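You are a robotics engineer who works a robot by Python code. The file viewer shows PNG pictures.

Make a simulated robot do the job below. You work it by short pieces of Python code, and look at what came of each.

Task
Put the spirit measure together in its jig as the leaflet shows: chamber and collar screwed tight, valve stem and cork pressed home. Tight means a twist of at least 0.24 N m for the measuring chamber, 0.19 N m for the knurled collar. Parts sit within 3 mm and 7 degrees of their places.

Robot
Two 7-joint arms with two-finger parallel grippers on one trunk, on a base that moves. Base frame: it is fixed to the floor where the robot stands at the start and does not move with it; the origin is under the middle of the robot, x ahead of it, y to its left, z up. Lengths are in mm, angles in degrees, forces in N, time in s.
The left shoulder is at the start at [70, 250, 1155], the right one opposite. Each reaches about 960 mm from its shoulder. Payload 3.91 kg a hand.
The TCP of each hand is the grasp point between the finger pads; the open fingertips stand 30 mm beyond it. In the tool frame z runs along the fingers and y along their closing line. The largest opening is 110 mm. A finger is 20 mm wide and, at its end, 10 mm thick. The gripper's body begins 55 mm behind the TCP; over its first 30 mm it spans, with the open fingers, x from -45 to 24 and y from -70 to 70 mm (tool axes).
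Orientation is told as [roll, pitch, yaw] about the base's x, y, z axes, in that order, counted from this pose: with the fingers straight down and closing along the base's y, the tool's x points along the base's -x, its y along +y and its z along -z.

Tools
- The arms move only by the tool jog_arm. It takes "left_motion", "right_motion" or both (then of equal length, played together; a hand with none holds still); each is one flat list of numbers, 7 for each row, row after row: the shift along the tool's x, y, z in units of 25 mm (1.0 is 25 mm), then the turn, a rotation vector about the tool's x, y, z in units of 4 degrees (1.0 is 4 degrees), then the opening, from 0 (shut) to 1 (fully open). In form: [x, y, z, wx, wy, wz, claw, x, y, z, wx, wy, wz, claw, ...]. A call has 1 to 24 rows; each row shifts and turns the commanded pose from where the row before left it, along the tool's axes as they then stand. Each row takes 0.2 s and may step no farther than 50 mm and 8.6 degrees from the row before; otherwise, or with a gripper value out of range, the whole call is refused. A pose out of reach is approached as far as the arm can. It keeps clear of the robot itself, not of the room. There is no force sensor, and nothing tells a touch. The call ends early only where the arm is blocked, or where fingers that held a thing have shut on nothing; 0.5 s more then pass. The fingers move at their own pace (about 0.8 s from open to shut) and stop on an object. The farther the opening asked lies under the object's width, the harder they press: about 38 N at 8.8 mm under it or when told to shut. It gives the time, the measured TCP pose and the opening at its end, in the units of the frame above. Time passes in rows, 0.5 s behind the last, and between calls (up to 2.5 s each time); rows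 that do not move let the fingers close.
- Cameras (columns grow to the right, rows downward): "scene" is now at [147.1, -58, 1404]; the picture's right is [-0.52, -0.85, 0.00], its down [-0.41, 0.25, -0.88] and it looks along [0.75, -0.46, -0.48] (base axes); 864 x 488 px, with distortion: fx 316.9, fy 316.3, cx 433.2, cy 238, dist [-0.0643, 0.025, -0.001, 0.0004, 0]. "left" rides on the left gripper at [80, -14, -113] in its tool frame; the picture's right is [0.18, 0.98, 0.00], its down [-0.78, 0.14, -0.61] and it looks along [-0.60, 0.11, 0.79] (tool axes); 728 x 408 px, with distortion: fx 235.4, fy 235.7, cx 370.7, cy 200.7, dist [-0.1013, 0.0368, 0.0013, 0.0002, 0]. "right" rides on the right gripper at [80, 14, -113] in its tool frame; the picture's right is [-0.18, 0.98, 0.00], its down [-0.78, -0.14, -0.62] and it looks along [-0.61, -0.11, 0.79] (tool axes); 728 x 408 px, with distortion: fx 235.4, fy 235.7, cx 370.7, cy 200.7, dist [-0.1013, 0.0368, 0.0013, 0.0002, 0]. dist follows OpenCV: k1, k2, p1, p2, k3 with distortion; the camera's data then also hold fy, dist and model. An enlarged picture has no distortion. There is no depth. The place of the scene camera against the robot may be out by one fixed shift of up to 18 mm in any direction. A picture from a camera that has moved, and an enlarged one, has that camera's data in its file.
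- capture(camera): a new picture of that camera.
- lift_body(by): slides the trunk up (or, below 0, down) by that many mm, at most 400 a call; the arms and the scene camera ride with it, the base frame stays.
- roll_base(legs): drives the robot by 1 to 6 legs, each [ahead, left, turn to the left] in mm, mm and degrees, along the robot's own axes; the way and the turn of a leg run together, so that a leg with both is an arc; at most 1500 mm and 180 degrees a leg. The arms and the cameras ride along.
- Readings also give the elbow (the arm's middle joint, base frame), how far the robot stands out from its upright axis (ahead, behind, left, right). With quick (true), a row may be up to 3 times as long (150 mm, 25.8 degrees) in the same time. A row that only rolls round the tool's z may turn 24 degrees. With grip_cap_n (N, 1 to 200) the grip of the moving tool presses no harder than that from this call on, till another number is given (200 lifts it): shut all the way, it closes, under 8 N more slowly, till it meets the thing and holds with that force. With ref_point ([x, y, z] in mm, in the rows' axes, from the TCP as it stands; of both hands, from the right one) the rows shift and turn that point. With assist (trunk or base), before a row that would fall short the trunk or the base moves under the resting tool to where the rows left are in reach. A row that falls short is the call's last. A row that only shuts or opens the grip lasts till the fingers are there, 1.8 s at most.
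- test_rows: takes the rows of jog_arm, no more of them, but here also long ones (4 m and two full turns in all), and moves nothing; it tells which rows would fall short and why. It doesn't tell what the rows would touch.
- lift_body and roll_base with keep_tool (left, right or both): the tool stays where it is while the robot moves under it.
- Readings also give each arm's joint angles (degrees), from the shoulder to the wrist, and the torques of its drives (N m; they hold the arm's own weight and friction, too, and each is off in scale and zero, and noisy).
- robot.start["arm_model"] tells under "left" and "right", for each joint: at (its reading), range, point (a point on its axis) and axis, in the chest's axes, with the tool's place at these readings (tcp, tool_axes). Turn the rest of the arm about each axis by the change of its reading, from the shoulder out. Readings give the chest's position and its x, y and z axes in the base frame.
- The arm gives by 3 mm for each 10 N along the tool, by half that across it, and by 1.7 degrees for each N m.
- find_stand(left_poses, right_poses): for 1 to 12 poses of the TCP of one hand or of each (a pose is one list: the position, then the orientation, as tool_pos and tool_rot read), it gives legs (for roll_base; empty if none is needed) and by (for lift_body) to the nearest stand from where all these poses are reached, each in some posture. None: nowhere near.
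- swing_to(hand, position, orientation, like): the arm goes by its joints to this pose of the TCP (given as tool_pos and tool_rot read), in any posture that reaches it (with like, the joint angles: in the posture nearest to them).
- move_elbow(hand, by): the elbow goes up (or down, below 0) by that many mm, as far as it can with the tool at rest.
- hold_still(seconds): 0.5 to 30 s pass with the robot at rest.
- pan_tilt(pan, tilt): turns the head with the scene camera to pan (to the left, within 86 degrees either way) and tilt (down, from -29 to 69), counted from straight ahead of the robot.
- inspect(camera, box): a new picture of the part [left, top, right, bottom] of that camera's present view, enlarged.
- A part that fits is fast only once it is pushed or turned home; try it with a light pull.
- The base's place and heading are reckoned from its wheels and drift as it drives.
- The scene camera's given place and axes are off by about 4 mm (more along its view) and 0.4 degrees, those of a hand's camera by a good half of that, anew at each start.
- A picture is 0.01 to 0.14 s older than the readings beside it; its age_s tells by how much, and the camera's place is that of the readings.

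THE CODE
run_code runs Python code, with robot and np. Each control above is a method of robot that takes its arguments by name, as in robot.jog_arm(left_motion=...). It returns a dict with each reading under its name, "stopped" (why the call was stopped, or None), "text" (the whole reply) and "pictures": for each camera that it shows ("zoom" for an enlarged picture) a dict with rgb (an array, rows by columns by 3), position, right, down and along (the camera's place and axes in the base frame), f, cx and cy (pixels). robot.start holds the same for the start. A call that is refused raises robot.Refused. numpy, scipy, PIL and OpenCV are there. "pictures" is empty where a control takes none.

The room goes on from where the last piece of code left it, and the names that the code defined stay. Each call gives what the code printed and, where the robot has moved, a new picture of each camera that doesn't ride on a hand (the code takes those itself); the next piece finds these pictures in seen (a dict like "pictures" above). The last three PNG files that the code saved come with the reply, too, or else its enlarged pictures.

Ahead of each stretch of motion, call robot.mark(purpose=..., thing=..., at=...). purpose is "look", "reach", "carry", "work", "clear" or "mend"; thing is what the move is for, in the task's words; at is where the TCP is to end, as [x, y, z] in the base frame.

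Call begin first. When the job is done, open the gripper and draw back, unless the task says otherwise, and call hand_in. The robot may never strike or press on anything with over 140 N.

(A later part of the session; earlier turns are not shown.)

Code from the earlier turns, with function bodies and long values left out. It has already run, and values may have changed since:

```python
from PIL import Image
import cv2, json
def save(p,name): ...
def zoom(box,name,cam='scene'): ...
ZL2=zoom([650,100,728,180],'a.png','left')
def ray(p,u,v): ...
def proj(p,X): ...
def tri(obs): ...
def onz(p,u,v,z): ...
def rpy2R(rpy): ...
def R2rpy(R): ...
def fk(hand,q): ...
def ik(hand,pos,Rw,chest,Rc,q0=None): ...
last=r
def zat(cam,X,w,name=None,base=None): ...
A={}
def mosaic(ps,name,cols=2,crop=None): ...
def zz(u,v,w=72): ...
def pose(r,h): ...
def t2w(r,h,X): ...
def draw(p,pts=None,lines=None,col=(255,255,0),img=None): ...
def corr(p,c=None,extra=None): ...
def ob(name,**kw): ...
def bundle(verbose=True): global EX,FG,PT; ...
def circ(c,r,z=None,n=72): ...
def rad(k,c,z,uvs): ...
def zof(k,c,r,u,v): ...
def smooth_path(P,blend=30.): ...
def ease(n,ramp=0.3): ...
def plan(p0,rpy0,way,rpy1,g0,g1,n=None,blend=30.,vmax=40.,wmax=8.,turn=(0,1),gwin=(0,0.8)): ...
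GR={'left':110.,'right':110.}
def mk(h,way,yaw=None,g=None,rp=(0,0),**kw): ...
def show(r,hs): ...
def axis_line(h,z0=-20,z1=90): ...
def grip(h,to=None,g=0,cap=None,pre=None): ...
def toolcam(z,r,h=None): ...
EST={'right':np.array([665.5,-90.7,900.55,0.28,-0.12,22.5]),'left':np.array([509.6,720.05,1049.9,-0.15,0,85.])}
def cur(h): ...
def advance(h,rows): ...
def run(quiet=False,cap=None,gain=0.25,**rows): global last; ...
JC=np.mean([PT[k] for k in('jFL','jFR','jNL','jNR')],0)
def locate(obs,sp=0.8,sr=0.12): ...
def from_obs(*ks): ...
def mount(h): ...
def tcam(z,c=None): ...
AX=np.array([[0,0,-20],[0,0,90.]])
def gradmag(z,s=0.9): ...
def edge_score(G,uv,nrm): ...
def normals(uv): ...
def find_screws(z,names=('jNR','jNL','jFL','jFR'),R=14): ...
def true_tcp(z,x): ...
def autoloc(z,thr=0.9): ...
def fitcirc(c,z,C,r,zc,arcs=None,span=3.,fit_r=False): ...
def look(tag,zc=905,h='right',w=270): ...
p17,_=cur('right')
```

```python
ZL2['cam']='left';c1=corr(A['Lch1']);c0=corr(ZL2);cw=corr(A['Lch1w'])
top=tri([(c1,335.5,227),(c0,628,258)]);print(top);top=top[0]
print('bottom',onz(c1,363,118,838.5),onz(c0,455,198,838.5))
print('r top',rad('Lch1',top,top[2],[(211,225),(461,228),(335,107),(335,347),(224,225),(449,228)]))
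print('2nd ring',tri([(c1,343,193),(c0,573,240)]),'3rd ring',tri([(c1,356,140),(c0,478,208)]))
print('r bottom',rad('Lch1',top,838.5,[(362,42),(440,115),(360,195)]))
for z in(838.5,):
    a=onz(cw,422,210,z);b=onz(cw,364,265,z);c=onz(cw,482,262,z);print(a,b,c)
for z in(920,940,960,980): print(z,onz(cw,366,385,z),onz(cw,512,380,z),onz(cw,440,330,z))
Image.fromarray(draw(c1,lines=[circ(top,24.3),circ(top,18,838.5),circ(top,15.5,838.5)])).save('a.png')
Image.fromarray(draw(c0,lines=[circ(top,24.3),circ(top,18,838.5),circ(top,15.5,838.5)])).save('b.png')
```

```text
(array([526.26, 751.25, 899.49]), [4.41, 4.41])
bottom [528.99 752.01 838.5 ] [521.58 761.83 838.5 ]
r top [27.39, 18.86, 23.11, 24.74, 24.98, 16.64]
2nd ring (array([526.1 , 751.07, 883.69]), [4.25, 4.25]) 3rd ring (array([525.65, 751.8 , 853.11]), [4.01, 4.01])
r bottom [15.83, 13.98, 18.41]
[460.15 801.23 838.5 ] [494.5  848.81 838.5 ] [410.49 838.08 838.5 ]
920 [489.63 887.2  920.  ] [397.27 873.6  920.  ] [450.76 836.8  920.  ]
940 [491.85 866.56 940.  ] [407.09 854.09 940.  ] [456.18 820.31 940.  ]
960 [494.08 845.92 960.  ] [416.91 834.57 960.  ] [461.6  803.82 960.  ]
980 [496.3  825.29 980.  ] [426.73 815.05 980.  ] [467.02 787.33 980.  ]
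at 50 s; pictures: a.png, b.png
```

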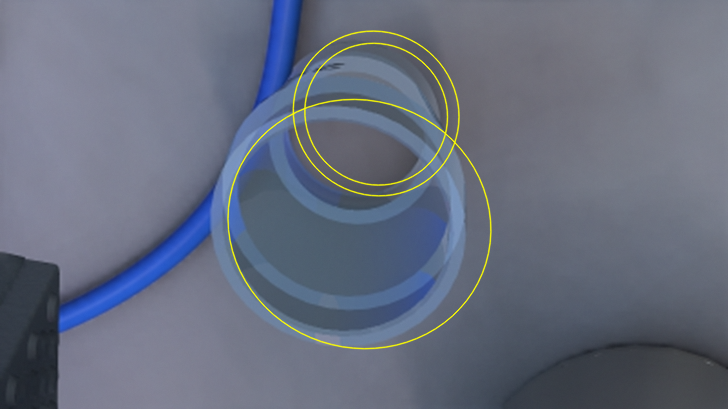

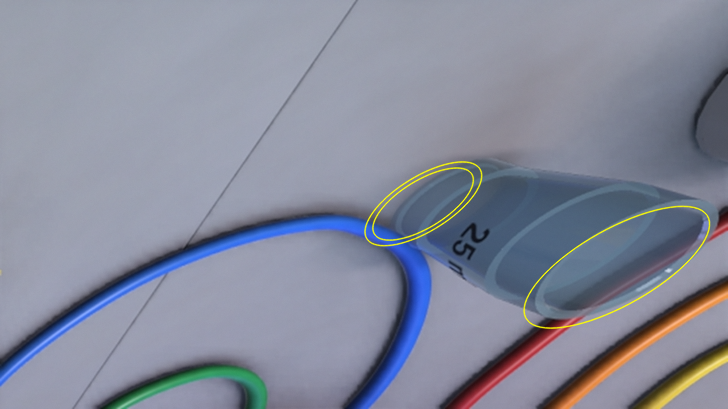

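```python
c0=corr(A['Lch0'])
b=onz(c1,363,120,838.5)
zs_=np.arange(885,915,.25);ds=[np.linalg.norm(onz(c1,335.5,227,z)[:2]-b[:2]) for z in zs_];zt=zs_[np.argmin(ds)];CH=onz(c1,335.5,227,zt);print(b,CH,min(ds))
print(rad('Lch1',CH,zt,[(211,225),(461,228),(335,107),(335,347),(224,225),(449,228)]))
L=[circ(CH,22.8),circ(CH,17,838.5)]
Image.fromarray(draw(c1,lines=L)).save('a.png');Image.fromarray(draw(c0,lines=L)).save('b.png')
ch=np.array(last['chest position']);Rc=np.array(last['chest axes']).T
q=last['left_joint angles']
for p,y in(([529,752,910],130),([600,300,1100],200),([771,-235,1030],270),([771,-235,960],270)):
    q,e,el=ik('left',p,rpy2R([0,0,y]),ch,Rc,q);print(p,y,q,round(e,2),el)
```

```text
[528.97 752.45 838.5 ] [530.81 752.25 896.75] 1.850043682290522
[23.25, 23.47, 22.52, 24.96, 20.82, 21.22]
[529, 752, 910] 130 [ 87.9   74.8  -96.53  58.02 -86.04  82.44 -83.85] 0.0 [ 235.28  531.01 1147.2 ]
[600, 300, 1100] 200 [106.05  62.74 -87.18 118.07 -75.3  101.59  60.15] 0.0 [ 311.24  518.21 1210.66]
[771, -235, 1030] 270 [ 98.95 -17.57 -90.24  68.66 -80.96  90.5  159.39] 0.0 [ 622.32  104.31 1213.62]
[771, -235, 960] 270 [ 93.53 -17.64 -95.07  69.57 -84.66  85.57 160.  ] 0.0 [ 626.11  104.96 1176.7 ]
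at 50 s; pictures: a.png, b.png
```

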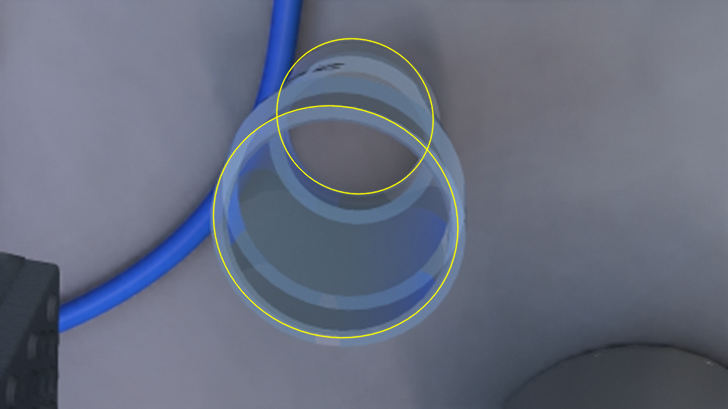

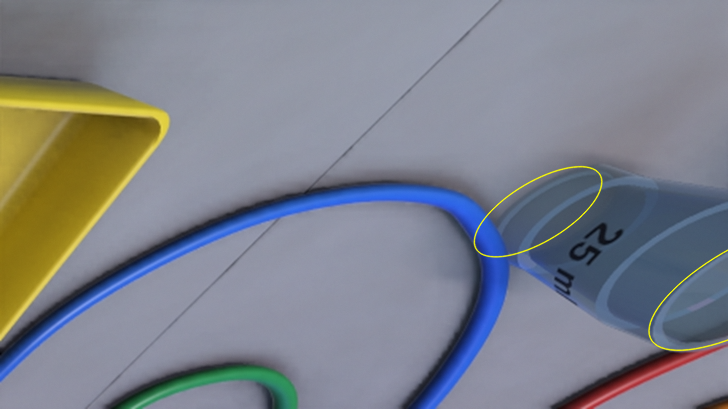

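```python
robot.mark(purpose='clear',thing='valve stem',at=[836,-519,1050])
rows=mk('right',[p17+[0,0,-0.8]],n=3)
run(right=np.vstack([rows,[0,0,0,0,0,0,40/110]]),quiet=True,gain=0)
p,_=cur('right');T=[530.3,753,907]
robot.mark(purpose='reach',thing='measuring chamber',at=T)
rr=mk('right',[[p[0],p[1],1010],[836,-519,1050]],yaw=12,g=62,gwin=(.3,.9),n=16,blend=30,turn=(.2,1))
rl=mk('left',[[T[0],T[1],985],T],yaw=128,g=72,n=16,blend=35,turn=(0,.62))
print(np.abs(rl[:,5]).max()*4,np.linalg.norm(rr[:,:3],axis=1).max()*25)
run(left=rl,right=rr)
A['L20']=zat('left',[530,753,870],220);r20=last
Image.fromarray(draw(tcam(A['L20']),lines=[AX,circ([0,0,10],23)])).save('a.png')
A['R20']=zat('right',[JC[0],JC[1],890],130,'b.png');A['S20']=zat('scene',[JC[0],JC[1],885],125,'c.png')
```

```text
5.530507925792414 27.88162306848541
left t 55.1 cmd [530.3 753.  907.    0.    0.  128. ] read-cmd [-1.3  1.3  1.2  0.1  0.2  0. ] gap 71.4 
   q [86.3, 75.1, -94.2, 57.7, -86.3, 82.8, -86.5] tau [14.81, 1.16, 8.17, -0.32, 0.37, 0.25, -0.16]
right t 55.1 cmd [ 836. -519. 1050.    0.    0.   12.] read-cmd [-1.5  0.2  0.  -0.1 -0.4  0.2] gap 61.8 
   q [78.7, 86.5, -64.9, 105.9, -87.1, 103.1, -155.9] tau [11.0, 5.27, 7.36, 0.2, 0.1, -0.04, 0.06]
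at 55 s; pictures: scene, a.png, b.png, c.png
```

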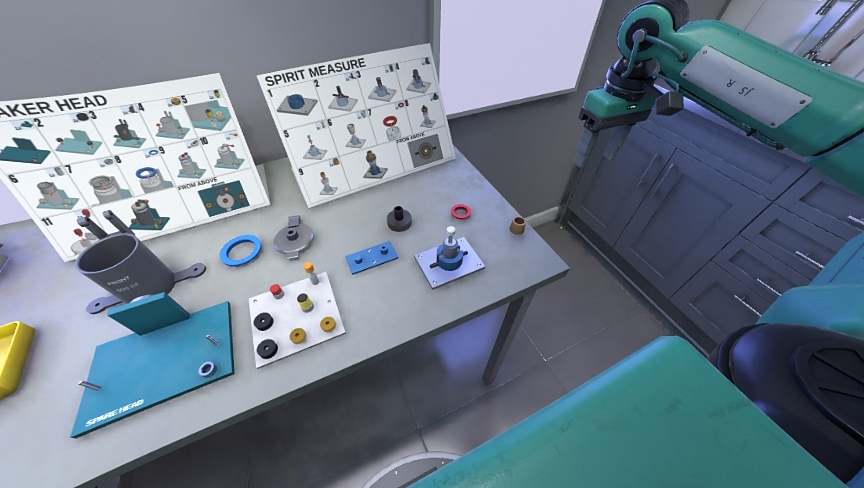

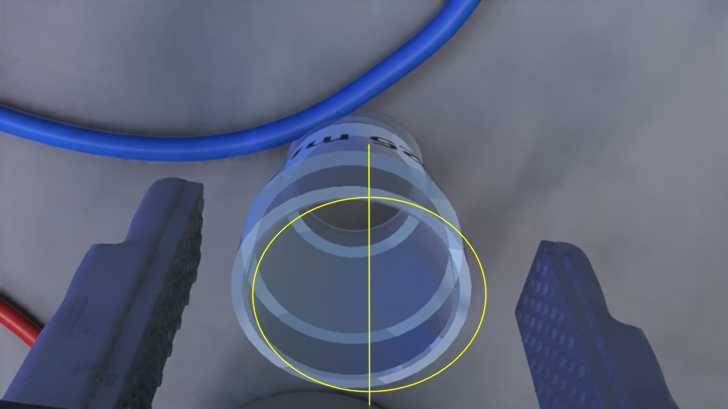

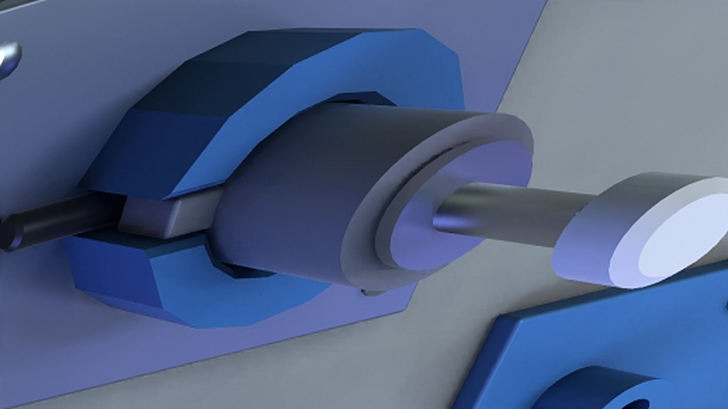

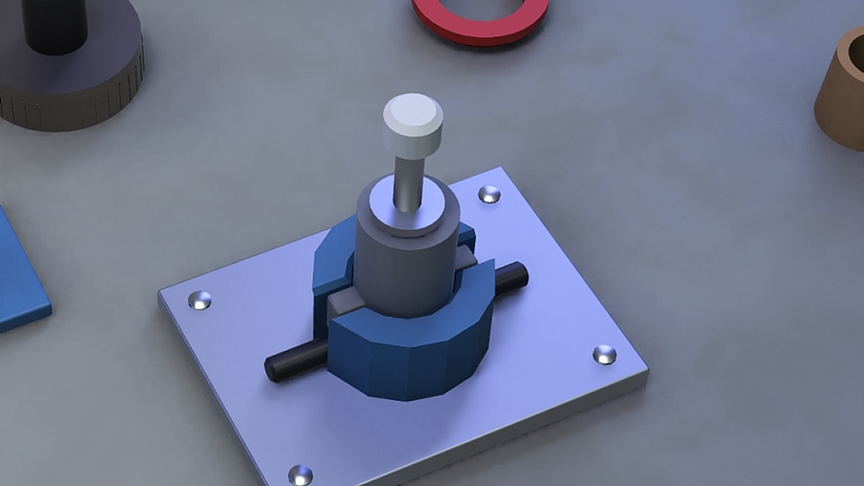

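```python
tc=tcam(A['L20'])
for z in(8,10,12):
    print(z,fitcirc(tc,A['L20'],[1,-3.3],23.5,z,None,span=1.8,fit_r=True))
c2=corr(A['L20'])
for z in(895,897,899):
    a=fitcirc(c2,A['L20'],onz(c2,351,284,z),23.5,z,None,span=1.5,fit_r=True)[0];b=fitcirc(c1,A['Lch1'],onz(c1,335.5,227,z),23.5,z,None,span=1.5,fit_r=True)[0];print(z,a,b)
print([onz(tc,u,v,69.5) for u,v in[(360,111),(355,231),(424,165)]])
```

```text
8 (array([ 2.14, -3.96, 23.2 ]), np.float64(0.7539348301685382))
10 (array([ 0.88, -3.78, 23.56]), np.float64(0.7540542763688545))
12 (array([-0.44, -3.6 , 23.92]), np.float64(0.7540308255610062))
895 [532.46 755.85  22.9 ] [530.36 753.91  23.92]
897 [532.55 755.52  23.98] [530.32 753.04  23.74]
899 [533.47 754.64  23.38] [530.21 752.17  23.56]
[array([16.22, -5.16, 69.5 ]), array([-16.91,  -0.62,  69.5 ]), array([ 5.29, 13.62, 69.5 ])]
at 55 s; pictures: none, as the robot has not moved
```

```python
p,e=cur('left');grip('left',p+rpy2R(e)@[0,-3.6,0],pre=58,cap=15)
A['L21']=zat('left',[530,753,870],220,'c.png')
print(fitcirc(tcam(A['L21']),A['L21'],[0.9,0],23.5,10,None,span=1.5,fit_r=True))
if 44<last['left_finger_gap']<49:
    p,_=cur('left')
    robot.mark(purpose='carry',thing='measuring chamber',at=[770.6,-235,970])
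    run(left=mk('left',[[p[0],p[1],1010],[p[0]+12,p[1]-50,1050]],vmax=34,blend=45))
    _ease=ease
    ease=lambda n,ramp=0.2:_ease(n,ramp)
    rl=mk('left',[[735,-90,1060],[770.6,-235,1024]],yaw=272,n=24,blend=100)
    ease=_ease
    print(np.linalg.norm(rl[:,:3],axis=1).max()*25,np.abs(rl[:,5]).max()*4)
    t=robot.test_rows(left_motion=rl.ravel().tolist())['text'];print(t)
    A['L22']=zat('left',t2w(last,'left',[0,0,37]),220,'a.png')
```

```text
left t 56.7 cmd [532.81 755.54 907.3    0.     0.   128.  ] read-cmd [-2.41 -0.14 -0.1   0.2   0.1   0.  ] gap 46.9 
   q [87.6, 74.4, -96.6, 56.8, -85.6, 82.2, -86.8] tau [15.98, 1.07, 8.01, -0.64, 0.24, 0.08, -0.07]
(array([ 1.44, -0.6 , 23.38]), np.float64(0.7914022455247969))
left t 58.4 cmd [ 544.21  705.51 1050.      0.      0.    128.  ] read-cmd [-1.31 -1.31  0.5   0.1   0.    0.  ] gap 46.9 
   q [100.1, 76.7, -89.6, 68.0, -91.6, 100.4, -77.7] tau [15.98, -3.45, 8.95, 1.09, 0.37, 0.2, -0.01]
47.245284153130726 7.010570960424445
every row is in reach
at 58 s; pictures: scene, c.png, a.png
```

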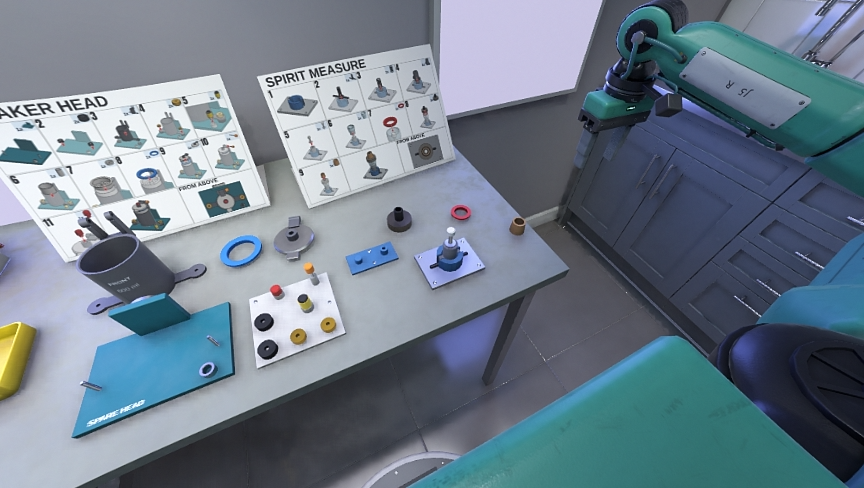

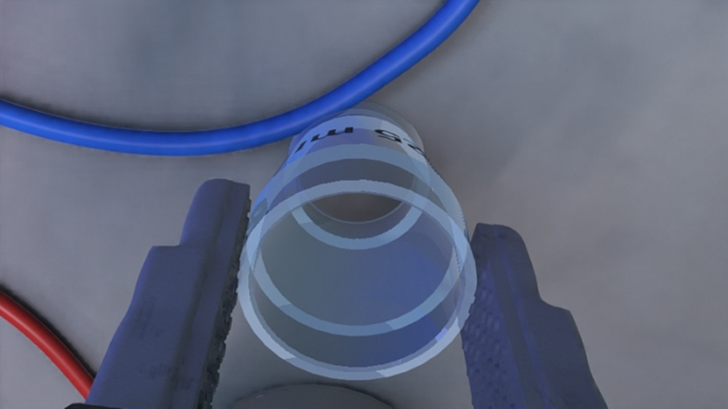

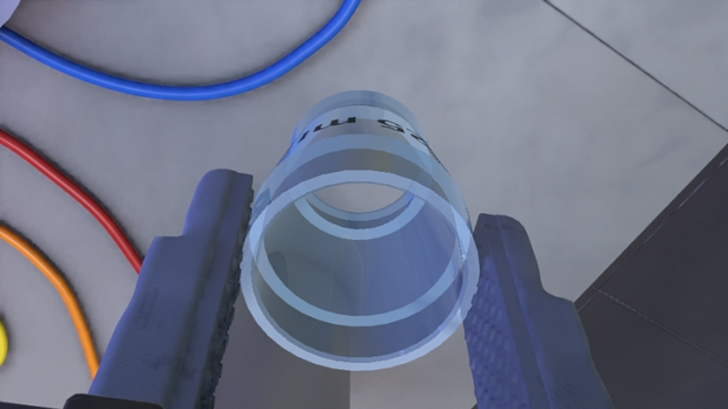

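```python
run(left=rl)
A['L23']=zat('left',[JC[0],JC[1],900],260,'a.png');A['S23']=zat('scene',[JC[0],JC[1],920],170,'b.png');A['R23']=zat('right',[JC[0],JC[1],925],280,'c.png');r23=last
```

```text
left t 64.2 cmd [ 770.6 -235.  1024.     0.     0.   272. ] read-cmd [ 0.9  0.5 -2.1 -0.2 -0.1 -0.2] gap 46.9 
   q [103.0, -16.7, -95.7, 70.8, -75.0, 85.1, 161.2] tau [23.39, 3.31, 9.1, -1.65, 0.24, -0.05, -0.09]
at 64 s; pictures: scene, a.png, b.png, c.png
```

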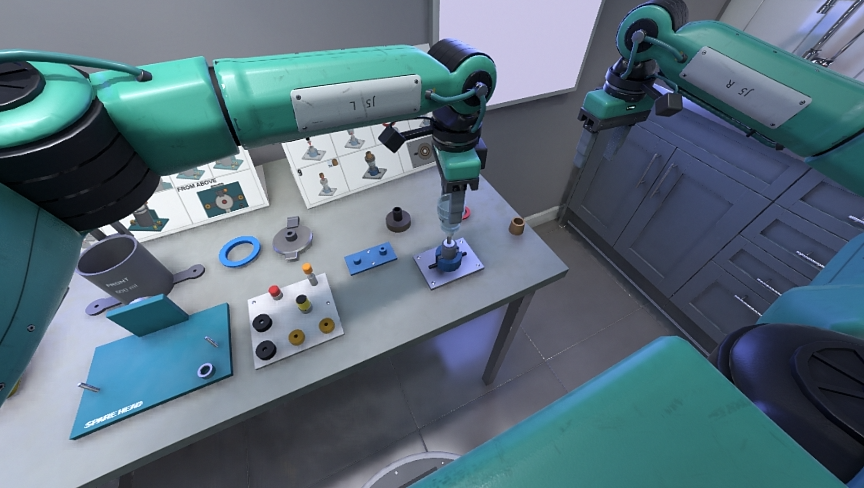

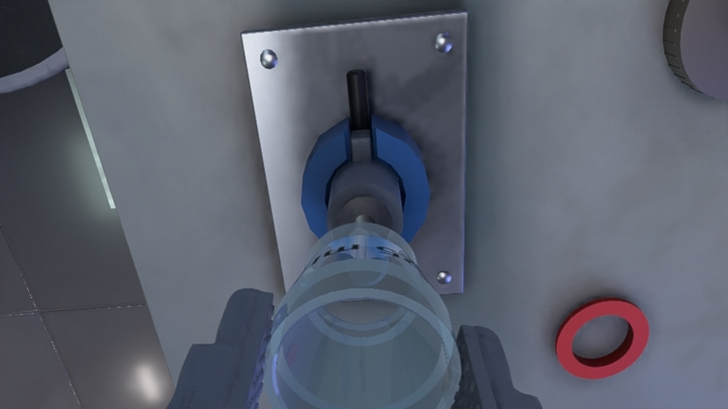

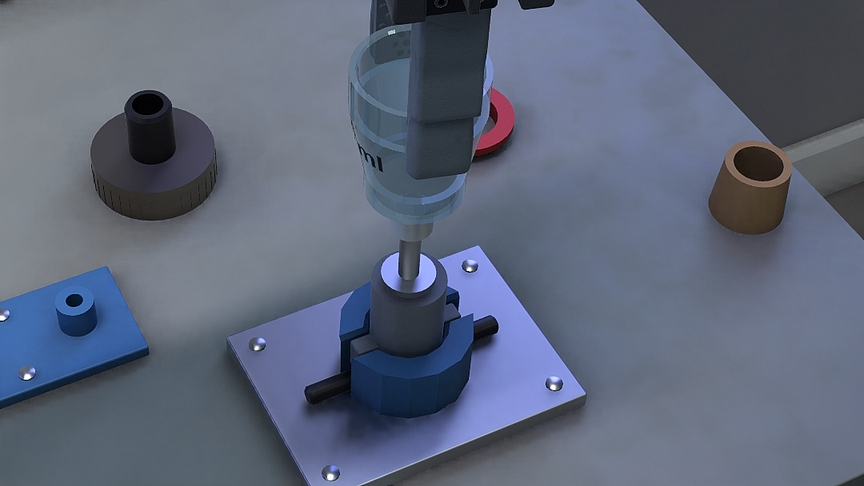

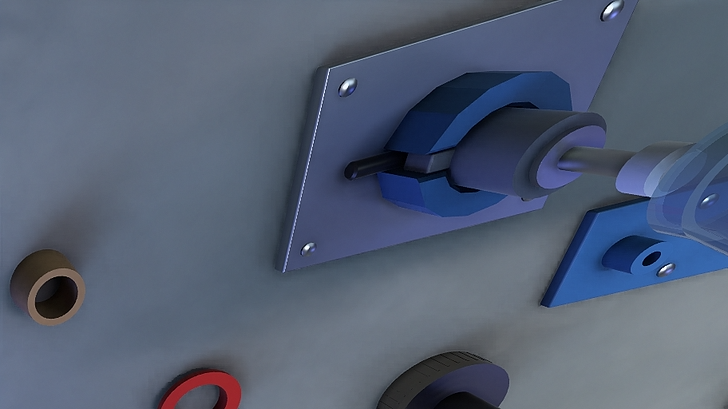

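```python
ob('jNL',L23=(269,59),S23=(331,473),R23=(612,10.5));ob('jFL',L23=(444,43),S23=(258,344.5));ob('jFR',L23=(444,277.5),S23=(470,266),R23=(308,249));ob('jNR',S23=(554,383.5),R23=(347.5,87.5))
ob('cFR',L23=(461.5,292.5),R23=(283,271));ob('bF',R23=(666,270));ob('corktop',R23=(56,297),S23=(758.5,164));ob('bN',S23=(27.5,373.5))
xl=locate(from_obs('L23'));xs=locate(from_obs('S23'));xr=locate(from_obs('R23'))
p,R=true_tcp(A['L23'],xl);print(p,R2rpy(R))
zs=zat('scene',[JC[0],JC[1],970],80);zl=zat('left',[JC[0],JC[1],985],170)
cs=corr(zs,None,xs);cl=corr(zl,None,xl);cr=corr(A['R23'],None,xr)
print('body top',tri([(corr(A['S23'],None,xs),409,274),(cr,560,156.5)]))
C=[770.6,-235.1,0];L=[circ(C,17.4,953),circ(C,23.6,1011)]
Image.fromarray(draw(cl,lines=L)).save('a.png');Image.fromarray(draw(cs,lines=L)).save('b.png');Image.fromarray(draw(cr,lines=L+[circ(C,14.6,901.3)])).save('c.png')
```

```text
locate [-0.02  1.29  0.66 -0.16  0.08 -0.12] res [-0.1  0.4 -0.4  0.  -0.2 -0.3  1.1  0.1]
locate [-0.05  0.   -0.36  0.   -0.03  0.05] res [ 0.3  0.1 -0.4 -0.1 -0.1 -0.   0.2  0.2  0.1  0.  -0.1 -0.2]
locate [ 0.01 -0.42  0.15  0.03  0.03 -0.01] res [ 0.2  0.1 -0.1  0.  -0.3  0.  -0.4  0.9  0.1 -0.4  0.4 -0.8]
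[ 769.84 -234.58 1021.02] [ -0.2   -0.26 -88.16]
body top (array([ 771.02, -235.86,  902.15]), [0.68, 0.68])
at 64 s; pictures: a.png, b.png, c.png
```

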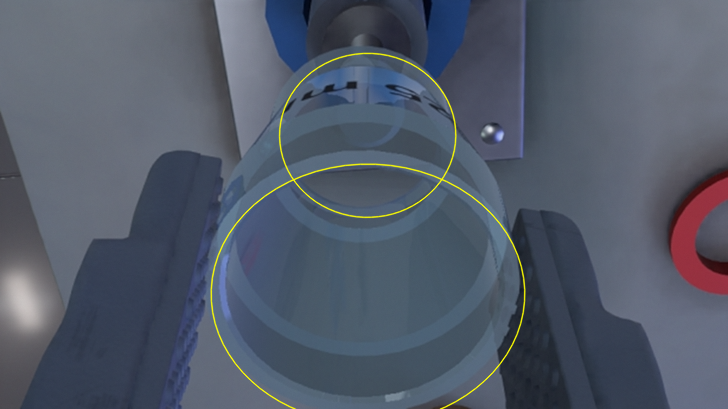

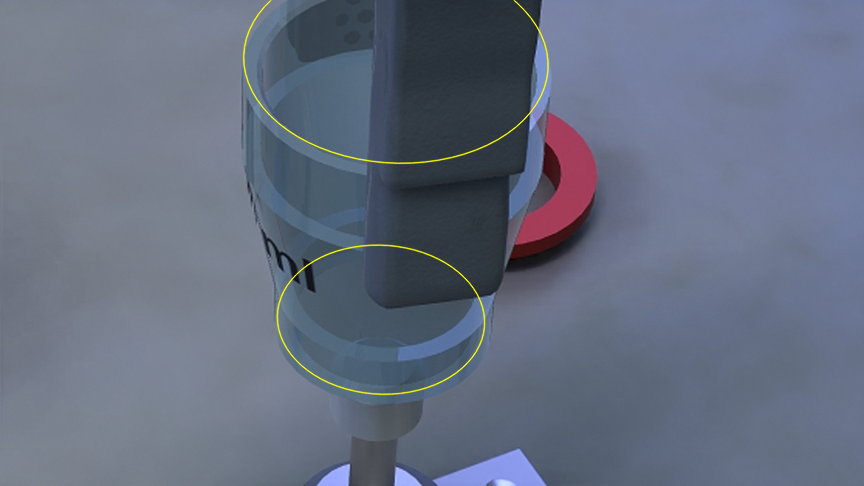

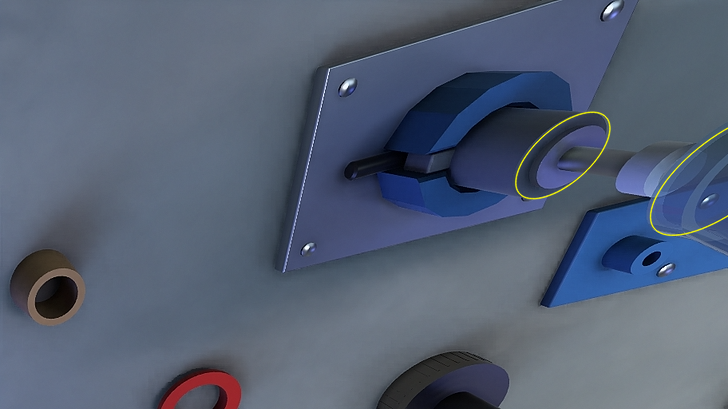

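```python
p,_=cur('left');q=p+[0.7,-0.3,0]
run(left=mk('left',[q+[0,0,-3],q+[0,0,-45]],vmax=9,blend=3),gain=0)
def look3(tag,zc=925):
    A['L'+tag]=zat('left',[JC[0],JC[1],885],270);A['S'+tag]=zat('scene',[JC[0],JC[1],890],140);A['R'+tag]=zat('right',[JC[0],JC[1],925],280)
    A['L'+tag+'z']=zat('left',[JC[0],JC[1],zc+15],170);A['S'+tag+'z']=zat('scene',[JC[0],JC[1],zc],80);A['R'+tag+'z']=zat('right',[JC[0],JC[1],zc-10],120)
    xl=autoloc(A['L'+tag],0.85);xs=autoloc(A['S'+tag],0.85)
    p,R=true_tcp(A['L'+tag],xl);print('seen tcp',p,R2rpy(R),'minus cmd',p-EST['left'][:3])
    return xl,xs
xl,xs=look3('24')
print([(o[1],round(o[2],1),round(o[3],1),round(o[4],2)) for o in find_screws(A['R24'])],[(o[1],round(o[2],1),round(o[3],1),round(o[4],2)) for o in find_screws(A['L24'])])
xr=locate([o[:4] for o in find_screws(A['R24'],('jNR','jNL','jFR','bF'),R=6)])
L=[circ(C,17.8,906.5),circ(C,23.7,964),circ(C,14.6,901.3)]
for k,x,n in(('L24z',xl,'a'),('S24z',xs,'b'),('R24z',xr,'c')): mosaic([A[k],draw(corr(A[k],None,x),lines=L)],n+'.png',1)
```

```text
left t 66.0 cmd [ 771.53 -235.18  978.48    0.      0.    272.  ] read-cmd [ 1.27  0.28 -0.08 -0.2  -0.1  -0.2 ] gap 46.9 
   q [99.7, -17.1, -98.7, 71.1, -77.2, 82.0, 161.5] tau [24.13, 1.36, 8.83, -1.97, 0.21, 0.18, -0.11]
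locate [ 0.05  1.42  0.97 -0.15  0.03 -0.04] res [ 0.2  0.4 -0.2 -0.2]
locate [ 0.11  0.16  0.47 -0.03 -0.03 -0.03] res [-0.6 -0.1  0.6  0.3  0.1 -0.3 -0.1  0.2]
seen tcp [ 771.05 -235.2   977.43] [ -0.2   -0.17 -88.25] minus cmd [-0.48 -0.02 -1.04]
[('jNR', np.float64(348.1), np.float64(87.1), np.float64(1.05)), ('jFL', np.float64(527.7), np.float64(205.2), np.float64(0.4)), ('jFR', np.float64(306.7), np.float64(249.8), np.float64(0.78))] [('jNR', np.float64(293.5), np.float64(294.8), np.float64(0.51)), ('jNL', np.float64(257.6), np.float64(53.7), np.float64(1.2)), ('jFL', np.float64(453.9), np.float64(35.8), np.float64(0.86)), ('jFR', np.float64(451.7), np.float64(289.3), np.float64(0.65))]
locate [-0.32 -0.5  -0.14 -0.01  0.04  0.05] res [-1.2  0.   0.9 -1.3  0.2  0.9]
at 66 s; pictures: scene, a.png, b.png, c.png
```

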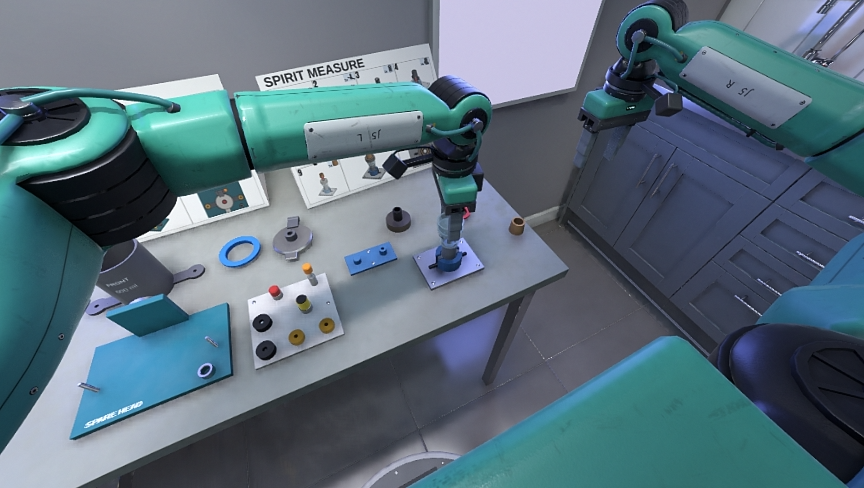

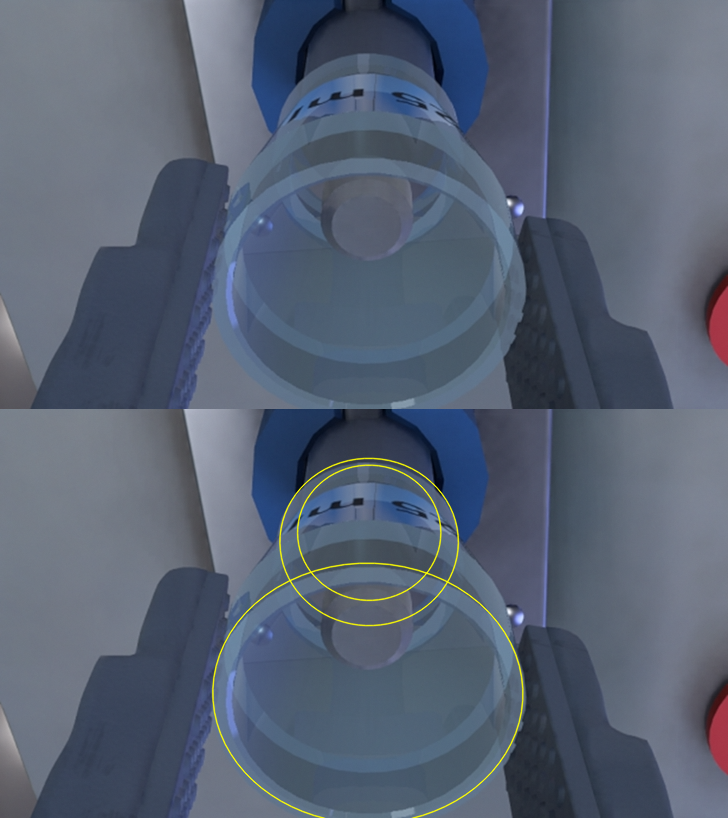

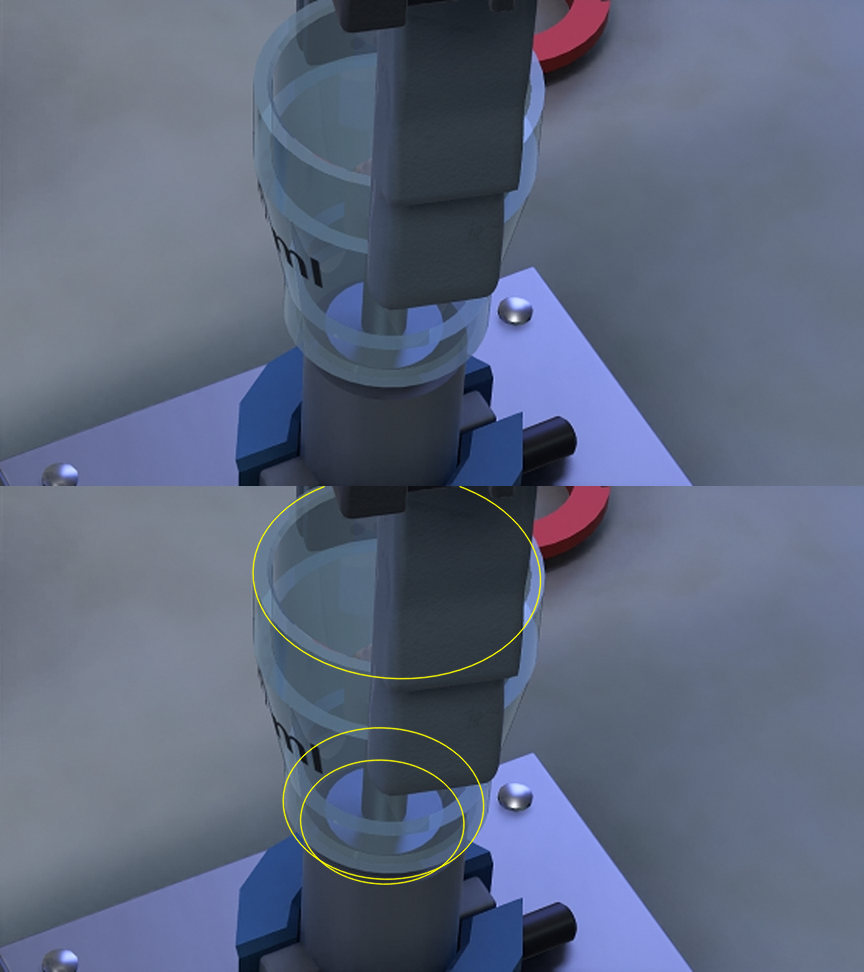

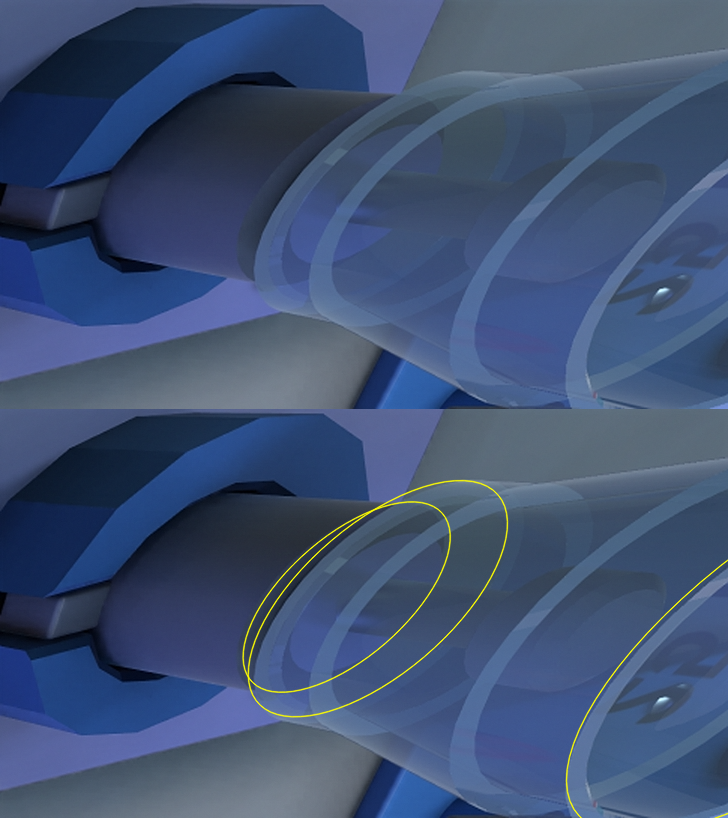

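```python
p24,_=cur('left');q=p24+[-0.35,0.5,0]
robot.mark(purpose='carry',thing='measuring chamber',at=(q+[0,0,-10.5]).tolist())
run(left=mk('left',[q+[0,0,-1.5],q+[0,0,-10.5]],vmax=2.5,blend=1.5),gain=0)
def fitz(c,z,C,r,z0,arcs,span=6):
    G=gradmag(z);t=np.linspace(0,360,121)[:-1];m=np.any([((t-a)%360)<=(b-a) for a,b in arcs],0);zs=z0+np.arange(-span,span,.05);s=[]
    for zz in zs:
        tot=0
        for rr,dz in r:
            uv=proj(c,circ(C,rr,zz+dz,120));tot+=np.minimum(edge_score(G,uv[:-1][m],normals(uv)[:-1][m]),0.5).mean()
        s.append(tot/len(r))
    return round(zs[int(np.argmax(s))],2),round(max(s),2)
def chz(tag,z0):
    xr=locate([o[:4] for o in find_screws(A['R'+tag],('jNR','jNL','jFR','bF'),R=6)]);c=corr(A['R'+tag+'z'],None,xr)
    return fitz(c,A['R'+tag+'z'],C,[(17.8,0),(15.3,0),(17.8,12),(15.3,12)],z0,[(215,350)])
xl,xs=look3('25')
print(chz('24',907),chz('25',898))
mosaic([A['S25z'],A['R25z']],'a.png',1)
```

```text
left t 67.4 cmd [ 771.18 -234.68  967.98    0.      0.    272.  ] read-cmd [ 0.22  1.58 -0.98 -0.2  -0.1  -0.2 ] gap 46.9 
   q [99.0, -17.2, -99.5, 71.3, -77.7, 81.2, 161.7] tau [23.95, 1.76, 8.22, -1.92, 0.19, 0.12, -0.22]
locate [-0.55  1.38  0.89 -0.14 -0.01 -0.09] res [ 0.1  0.6 -0.2 -0.3]
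locate [-0.04  0.05  0.61 -0.02 -0.01  0.02] res [-0.7 -0.2  0.1  0.   0.4 -0.1  0.1  0.2]
seen tcp [ 770.48 -234.92  966.58] [ -0.33  -0.26 -88.19] minus cmd [-0.69 -0.25 -1.4 ]
locate [-0.32 -0.5  -0.14 -0.01  0.04  0.05] res [-1.2  0.   0.9 -1.3  0.2  0.9]
locate [-1.75 -0.05 -0.35 -0.07  0.25  0.04] res [-2.1 -0.1  0.2 -0.8  0.8  1. ]
(np.float64(906.15), np.float64(0.18)) (np.float64(898.25), np.float64(0.16))
at 67 s; pictures: scene, a.png
```

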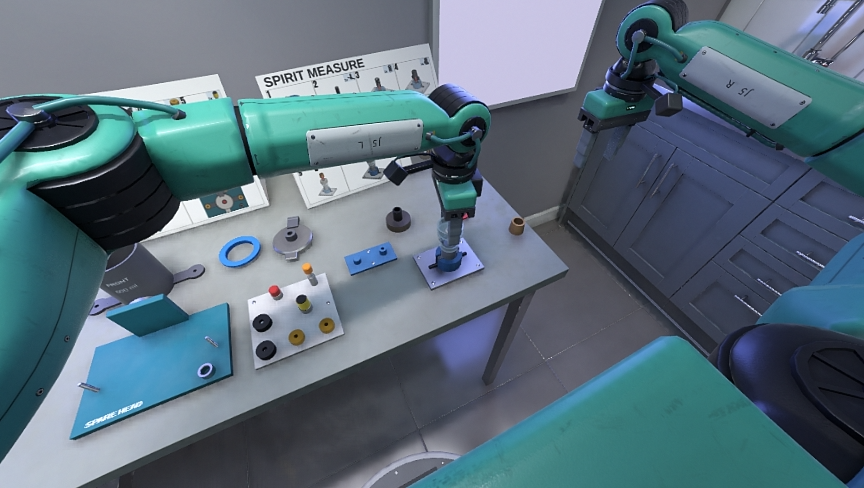

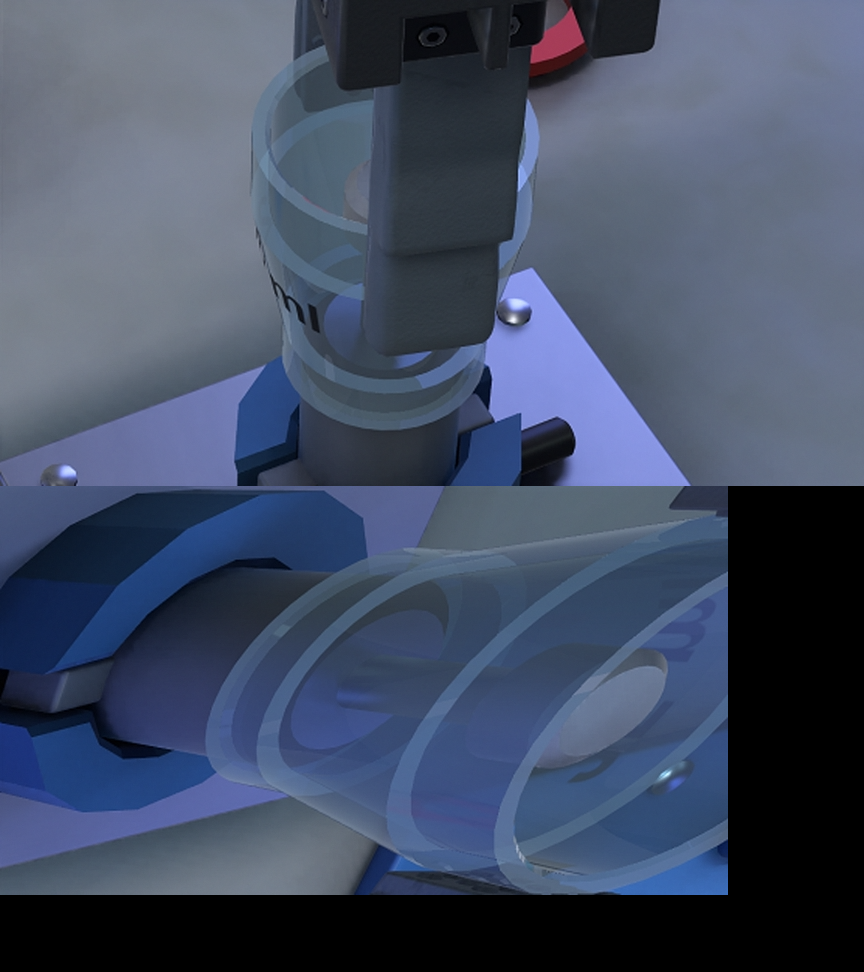

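```python
p25,_=cur('left')
run(left=mk('left',[p25+[0,0,-3.5]],n=3),gain=0)
xl,xs=look3('26')
def rectify(z,ref):
    """resample zoom z into the pixel grid of zoom ref (same camera)"""
    s=ref['f']/z['f'];M=np.array([[s,0,ref['cx']-s*z['cx']],[0,s,ref['cy']-s*z['cy']]])
    return cv2.warpAffine(z['rgb'],M,ref['rgb'].shape[1::-1])
def shift(a,b,box,R=60):
    l,t,r,bt=box;g=lambda i:cv2.GaussianBlur(i.astype(np.float32),(0,0),1)-cv2.GaussianBlur(i.astype(np.float32),(0,0),4)
    Bp=cv2.copyMakeBorder(g(b),R,R,R,R,cv2.BORDER_CONSTANT);m=cv2.matchTemplate(Bp[t:bt+2*R,l:r+2*R],g(a)[t:bt,l:r],cv2.TM_CCOEFF_NORMED)
    y,x=np.unravel_index(m[1:-1,1:-1].argmax(),(m.shape[0]-2,m.shape[1]-2));y+=1;x+=1
    sub=lambda a,b,c:0.5*(a-c)/(a-2*b+c)
    return np.array([x-R+sub(*m[y,x-1:x+2]),y-R+sub(*m[y-1:y+2,x]),m[y,x]])
def chdrop(tag):
    ref=A['R25z'];b=rectify(A['R'+tag+'z'],ref);j=shift(ref['rgb'],b,(5,20,190,320),20);c=shift(ref['rgb'],b,(200,150,290,280),45)
    print('jig',j,'ring',c,'chamber dz since 25: %.2f'%((c[0]-j[0])/4.55));return b
chdrop('24');b=chdrop('26')
mosaic([A['S26z'],b],'a.png',1)
```

```text
left t 68.5 cmd [ 771.18 -234.68  964.48    0.      0.    272.  ] read-cmd [-0.08  0.28  2.42  0.    0.1   0.2 ] gap 46.9 
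   q [99.0, -17.3, -99.8, 71.2, -77.9, 81.1, 162.2] tau [21.22, 2.59, 7.15, -1.55, 0.21, 0.23, -0.07]
locate [-1.02  1.17  1.15 -0.14 -0.05 -0.08] res [ 0.2  0.4 -0.3 -0.2]
locate [-0.1   0.2   0.12 -0.    0.    0.04] res [-0.6  0.1 -0.   0.3  0.3 -0.1  0.3 -0.3]
seen tcp [ 770.81 -235.21  965.32] [ -0.09   0.14 -87.87] minus cmd [-0.37 -0.53  0.84]
jig [-1.73  1.12  0.86] ring [44.65 24.25  0.42] chamber dz since 25: 10.19
jig [0.13 1.28 0.98] ring [-9.64  3.36  0.93] chamber dz since 25: -2.15
at 68 s; pictures: scene, a.png
```

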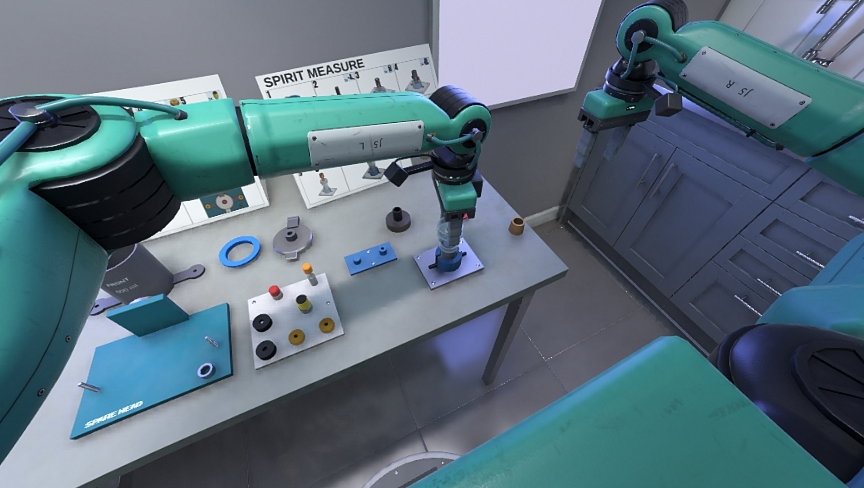

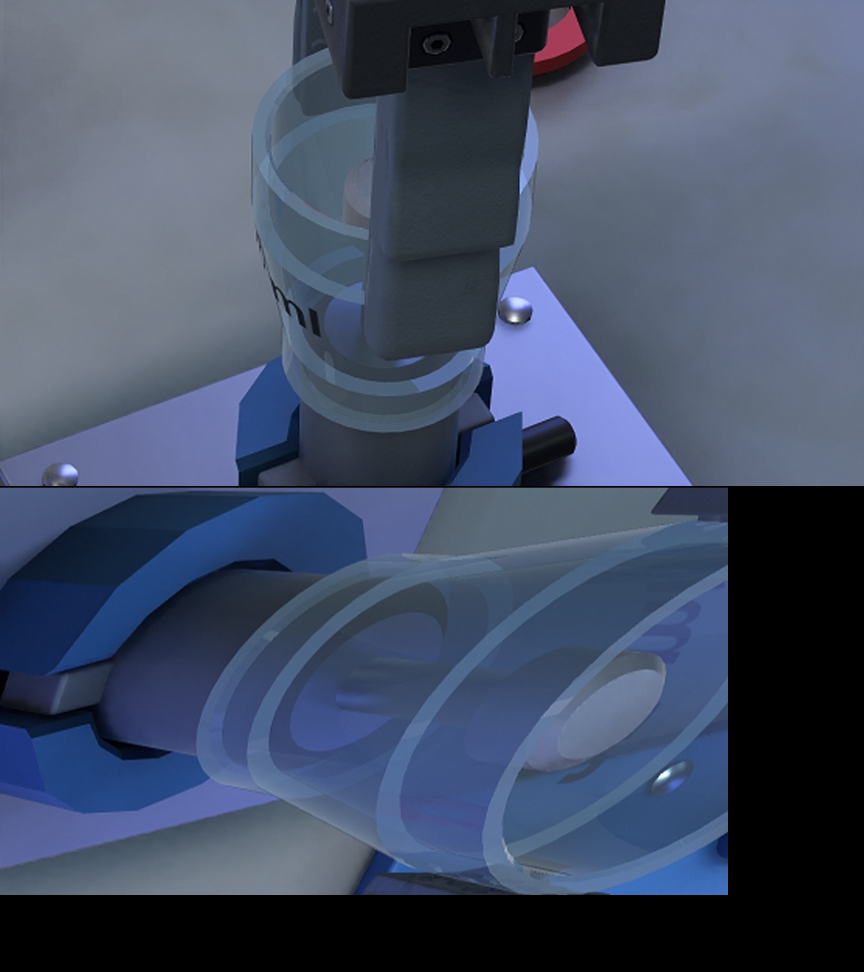

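```python
def roll(h,deg,g=None,wmax=20.):
    n=2
    while np.abs(np.diff(np.r_[0,ease(n)])*deg).max()>wmax: n+=1
    return np.array([[0,0,0,0,0,d/4,(GR[h] if g is None else g)/110] for d in np.diff(np.r_[0,ease(n)])*deg])
robot.mark(purpose='work',thing='measuring chamber',at=cur('left')[0].tolist())
run(left=roll('left',165,wmax=16),gain=0)
xl,xs=look3('27');b=chdrop('27')
mosaic([A['S27z'],b],'a.png',1);mosaic([A['L26z'],A['L27z']],'b.png',1)
```

```text
left t 71.5 cmd [ 771.18 -234.68  964.48    0.      0.    107.  ] read-cmd [0.62 0.58 1.12 0.   0.2  0.2 ] gap 46.9 
   q [94.2, -16.5, -94.5, 71.7, -84.6, 85.5, -1.8] tau [22.62, 0.49, 8.29, 0.97, 0.38, 0.16, -0.16]
locate [ 0.79  0.69  0.43 -0.07  0.1  -0.03] res [ 0.1 -0.4  0.   0.5]
locate [ 0.05  0.09  0.34 -0.03 -0.02 -0.04] res [-0.4 -0.   0.4 -0.2 -0.   0.2]
seen tcp [ 770.28 -233.87  964.62] [  0.05   0.29 107.17] minus cmd [-0.9   0.81  0.15]
jig [-0.3  -0.11  0.92] ring [-9.04  0.12  0.95] chamber dz since 25: -1.92
at 71 s; pictures: scene, a.png, b.png
```

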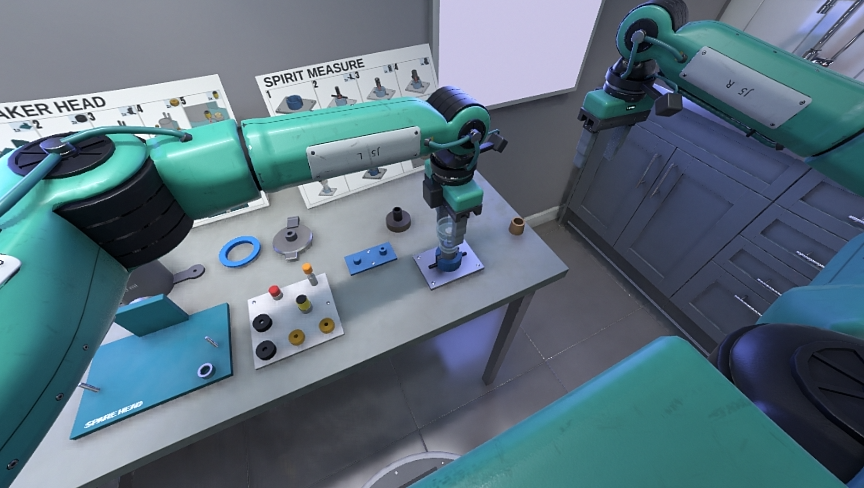

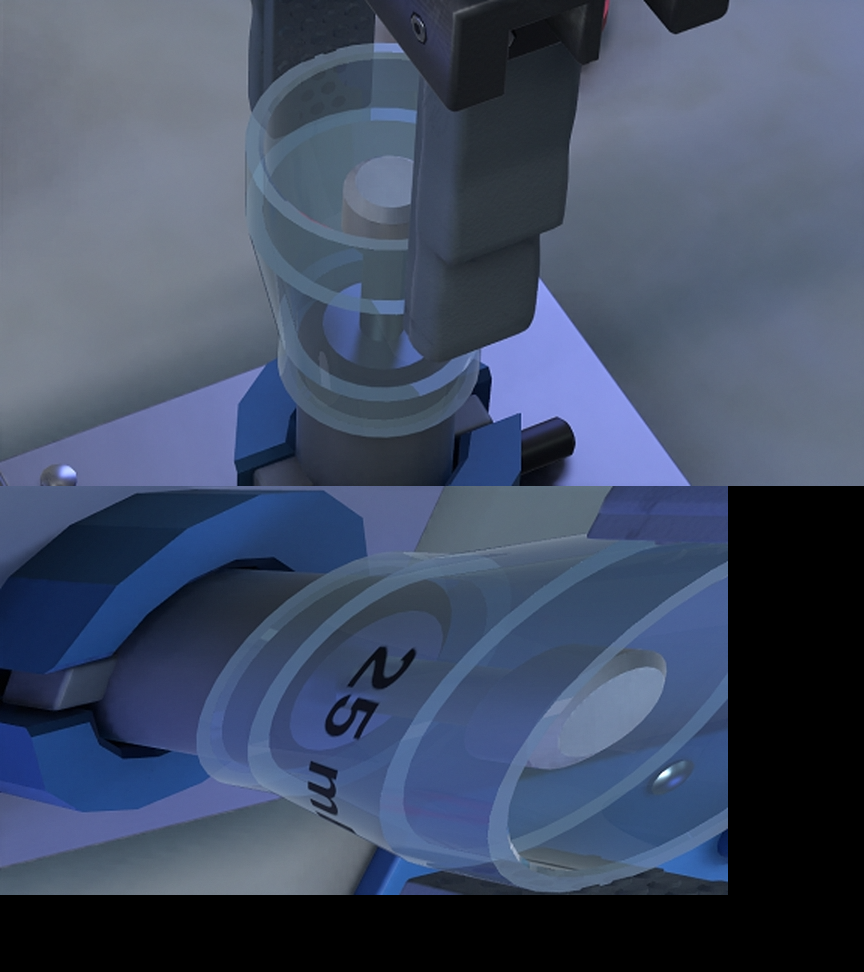

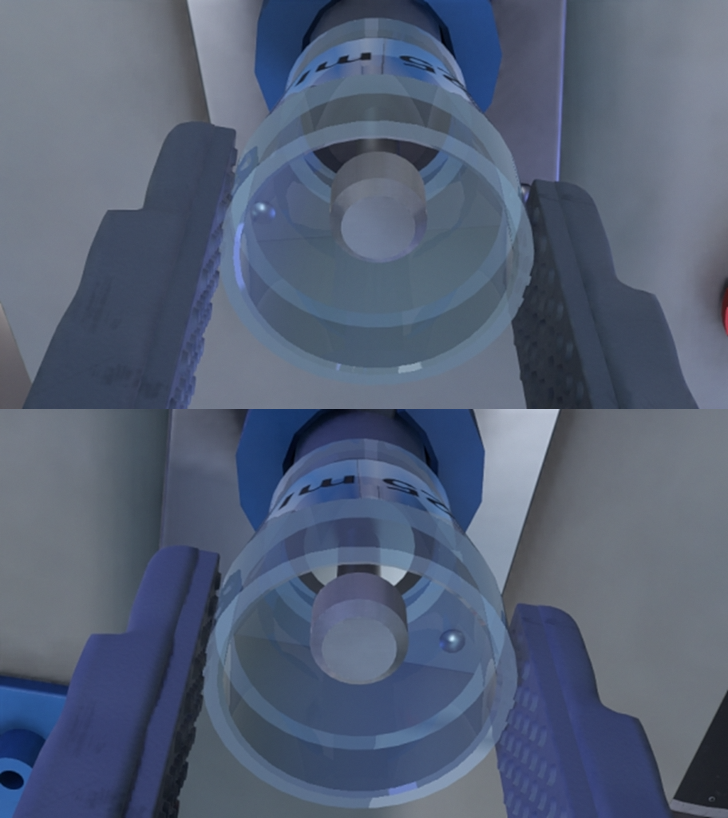

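```python
def zrow(h,d,g=None): return np.array([[0,0,d/25,0,0,0,(GR[h] if g is None else g)/110]])
run(left=np.vstack([zrow('left',1.2),roll('left',162,wmax=16)]),gain=0)
xl,xs=look3('28');b=chdrop('28')
mosaic([A['S28z'],b],'a.png',1);mosaic([A['L27z'],A['L28z']],'b.png',1)
```

```text
left t 74.7 cmd [ 771.18 -234.68  963.27    0.      0.    -55.  ] read-cmd [-0.18 -0.22  0.62  0.    0.1  -0.  ] gap 46.7 
   q [92.1, -16.5, -92.3, 71.5, -87.3, 87.8, -164.0] tau [22.8, 0.52, 6.96, 0.12, 0.77, 0.69, -0.25]
Traceback (most recent call last):
  File "code55", line 7, in look3
    xl=autoloc(A['L'+tag],0.85);xs=autoloc(A['S'+tag],0.85)
  File "code40", line 6, in autoloc
    def autoloc(z,thr=0.9): return locate([o[:4] for o in find_screws(z) if o[4]>thr])
                                   ~~~~~~^^^^^^^^^^^^^^^^^^^^^^^^^^^^^^^^^^^^^^^^^^^^^
  File "code30", line 10, in locate
    s=least_squares(f,np.zeros(6),loss='soft_l1',f_scale=2.);print('locate',s.x,'res',np.round(s.fun[:-6]*.6,1));return s.x
  File "code30", line 9, in f
    return np.r_[np.concatenate([(proj(corr(p,None,x),PT[n])[0]-[u,v])/0.6 for p,n,u,v in obs]),x[:3]/sp,x[3:]/sr]
                 ~~~~~~~~~~~~~~^^^^^^^^^^^^^^^^^^^^^^^^^^^^^^^^^^^^^^^^^^^^^^^^^^^^^^^^^^^^^^^^
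ValueError: need at least one array to concatenate
at 75 s; pictures: scene, 340_zoom.png, 342_zoom.png, 344_zoom.png
```

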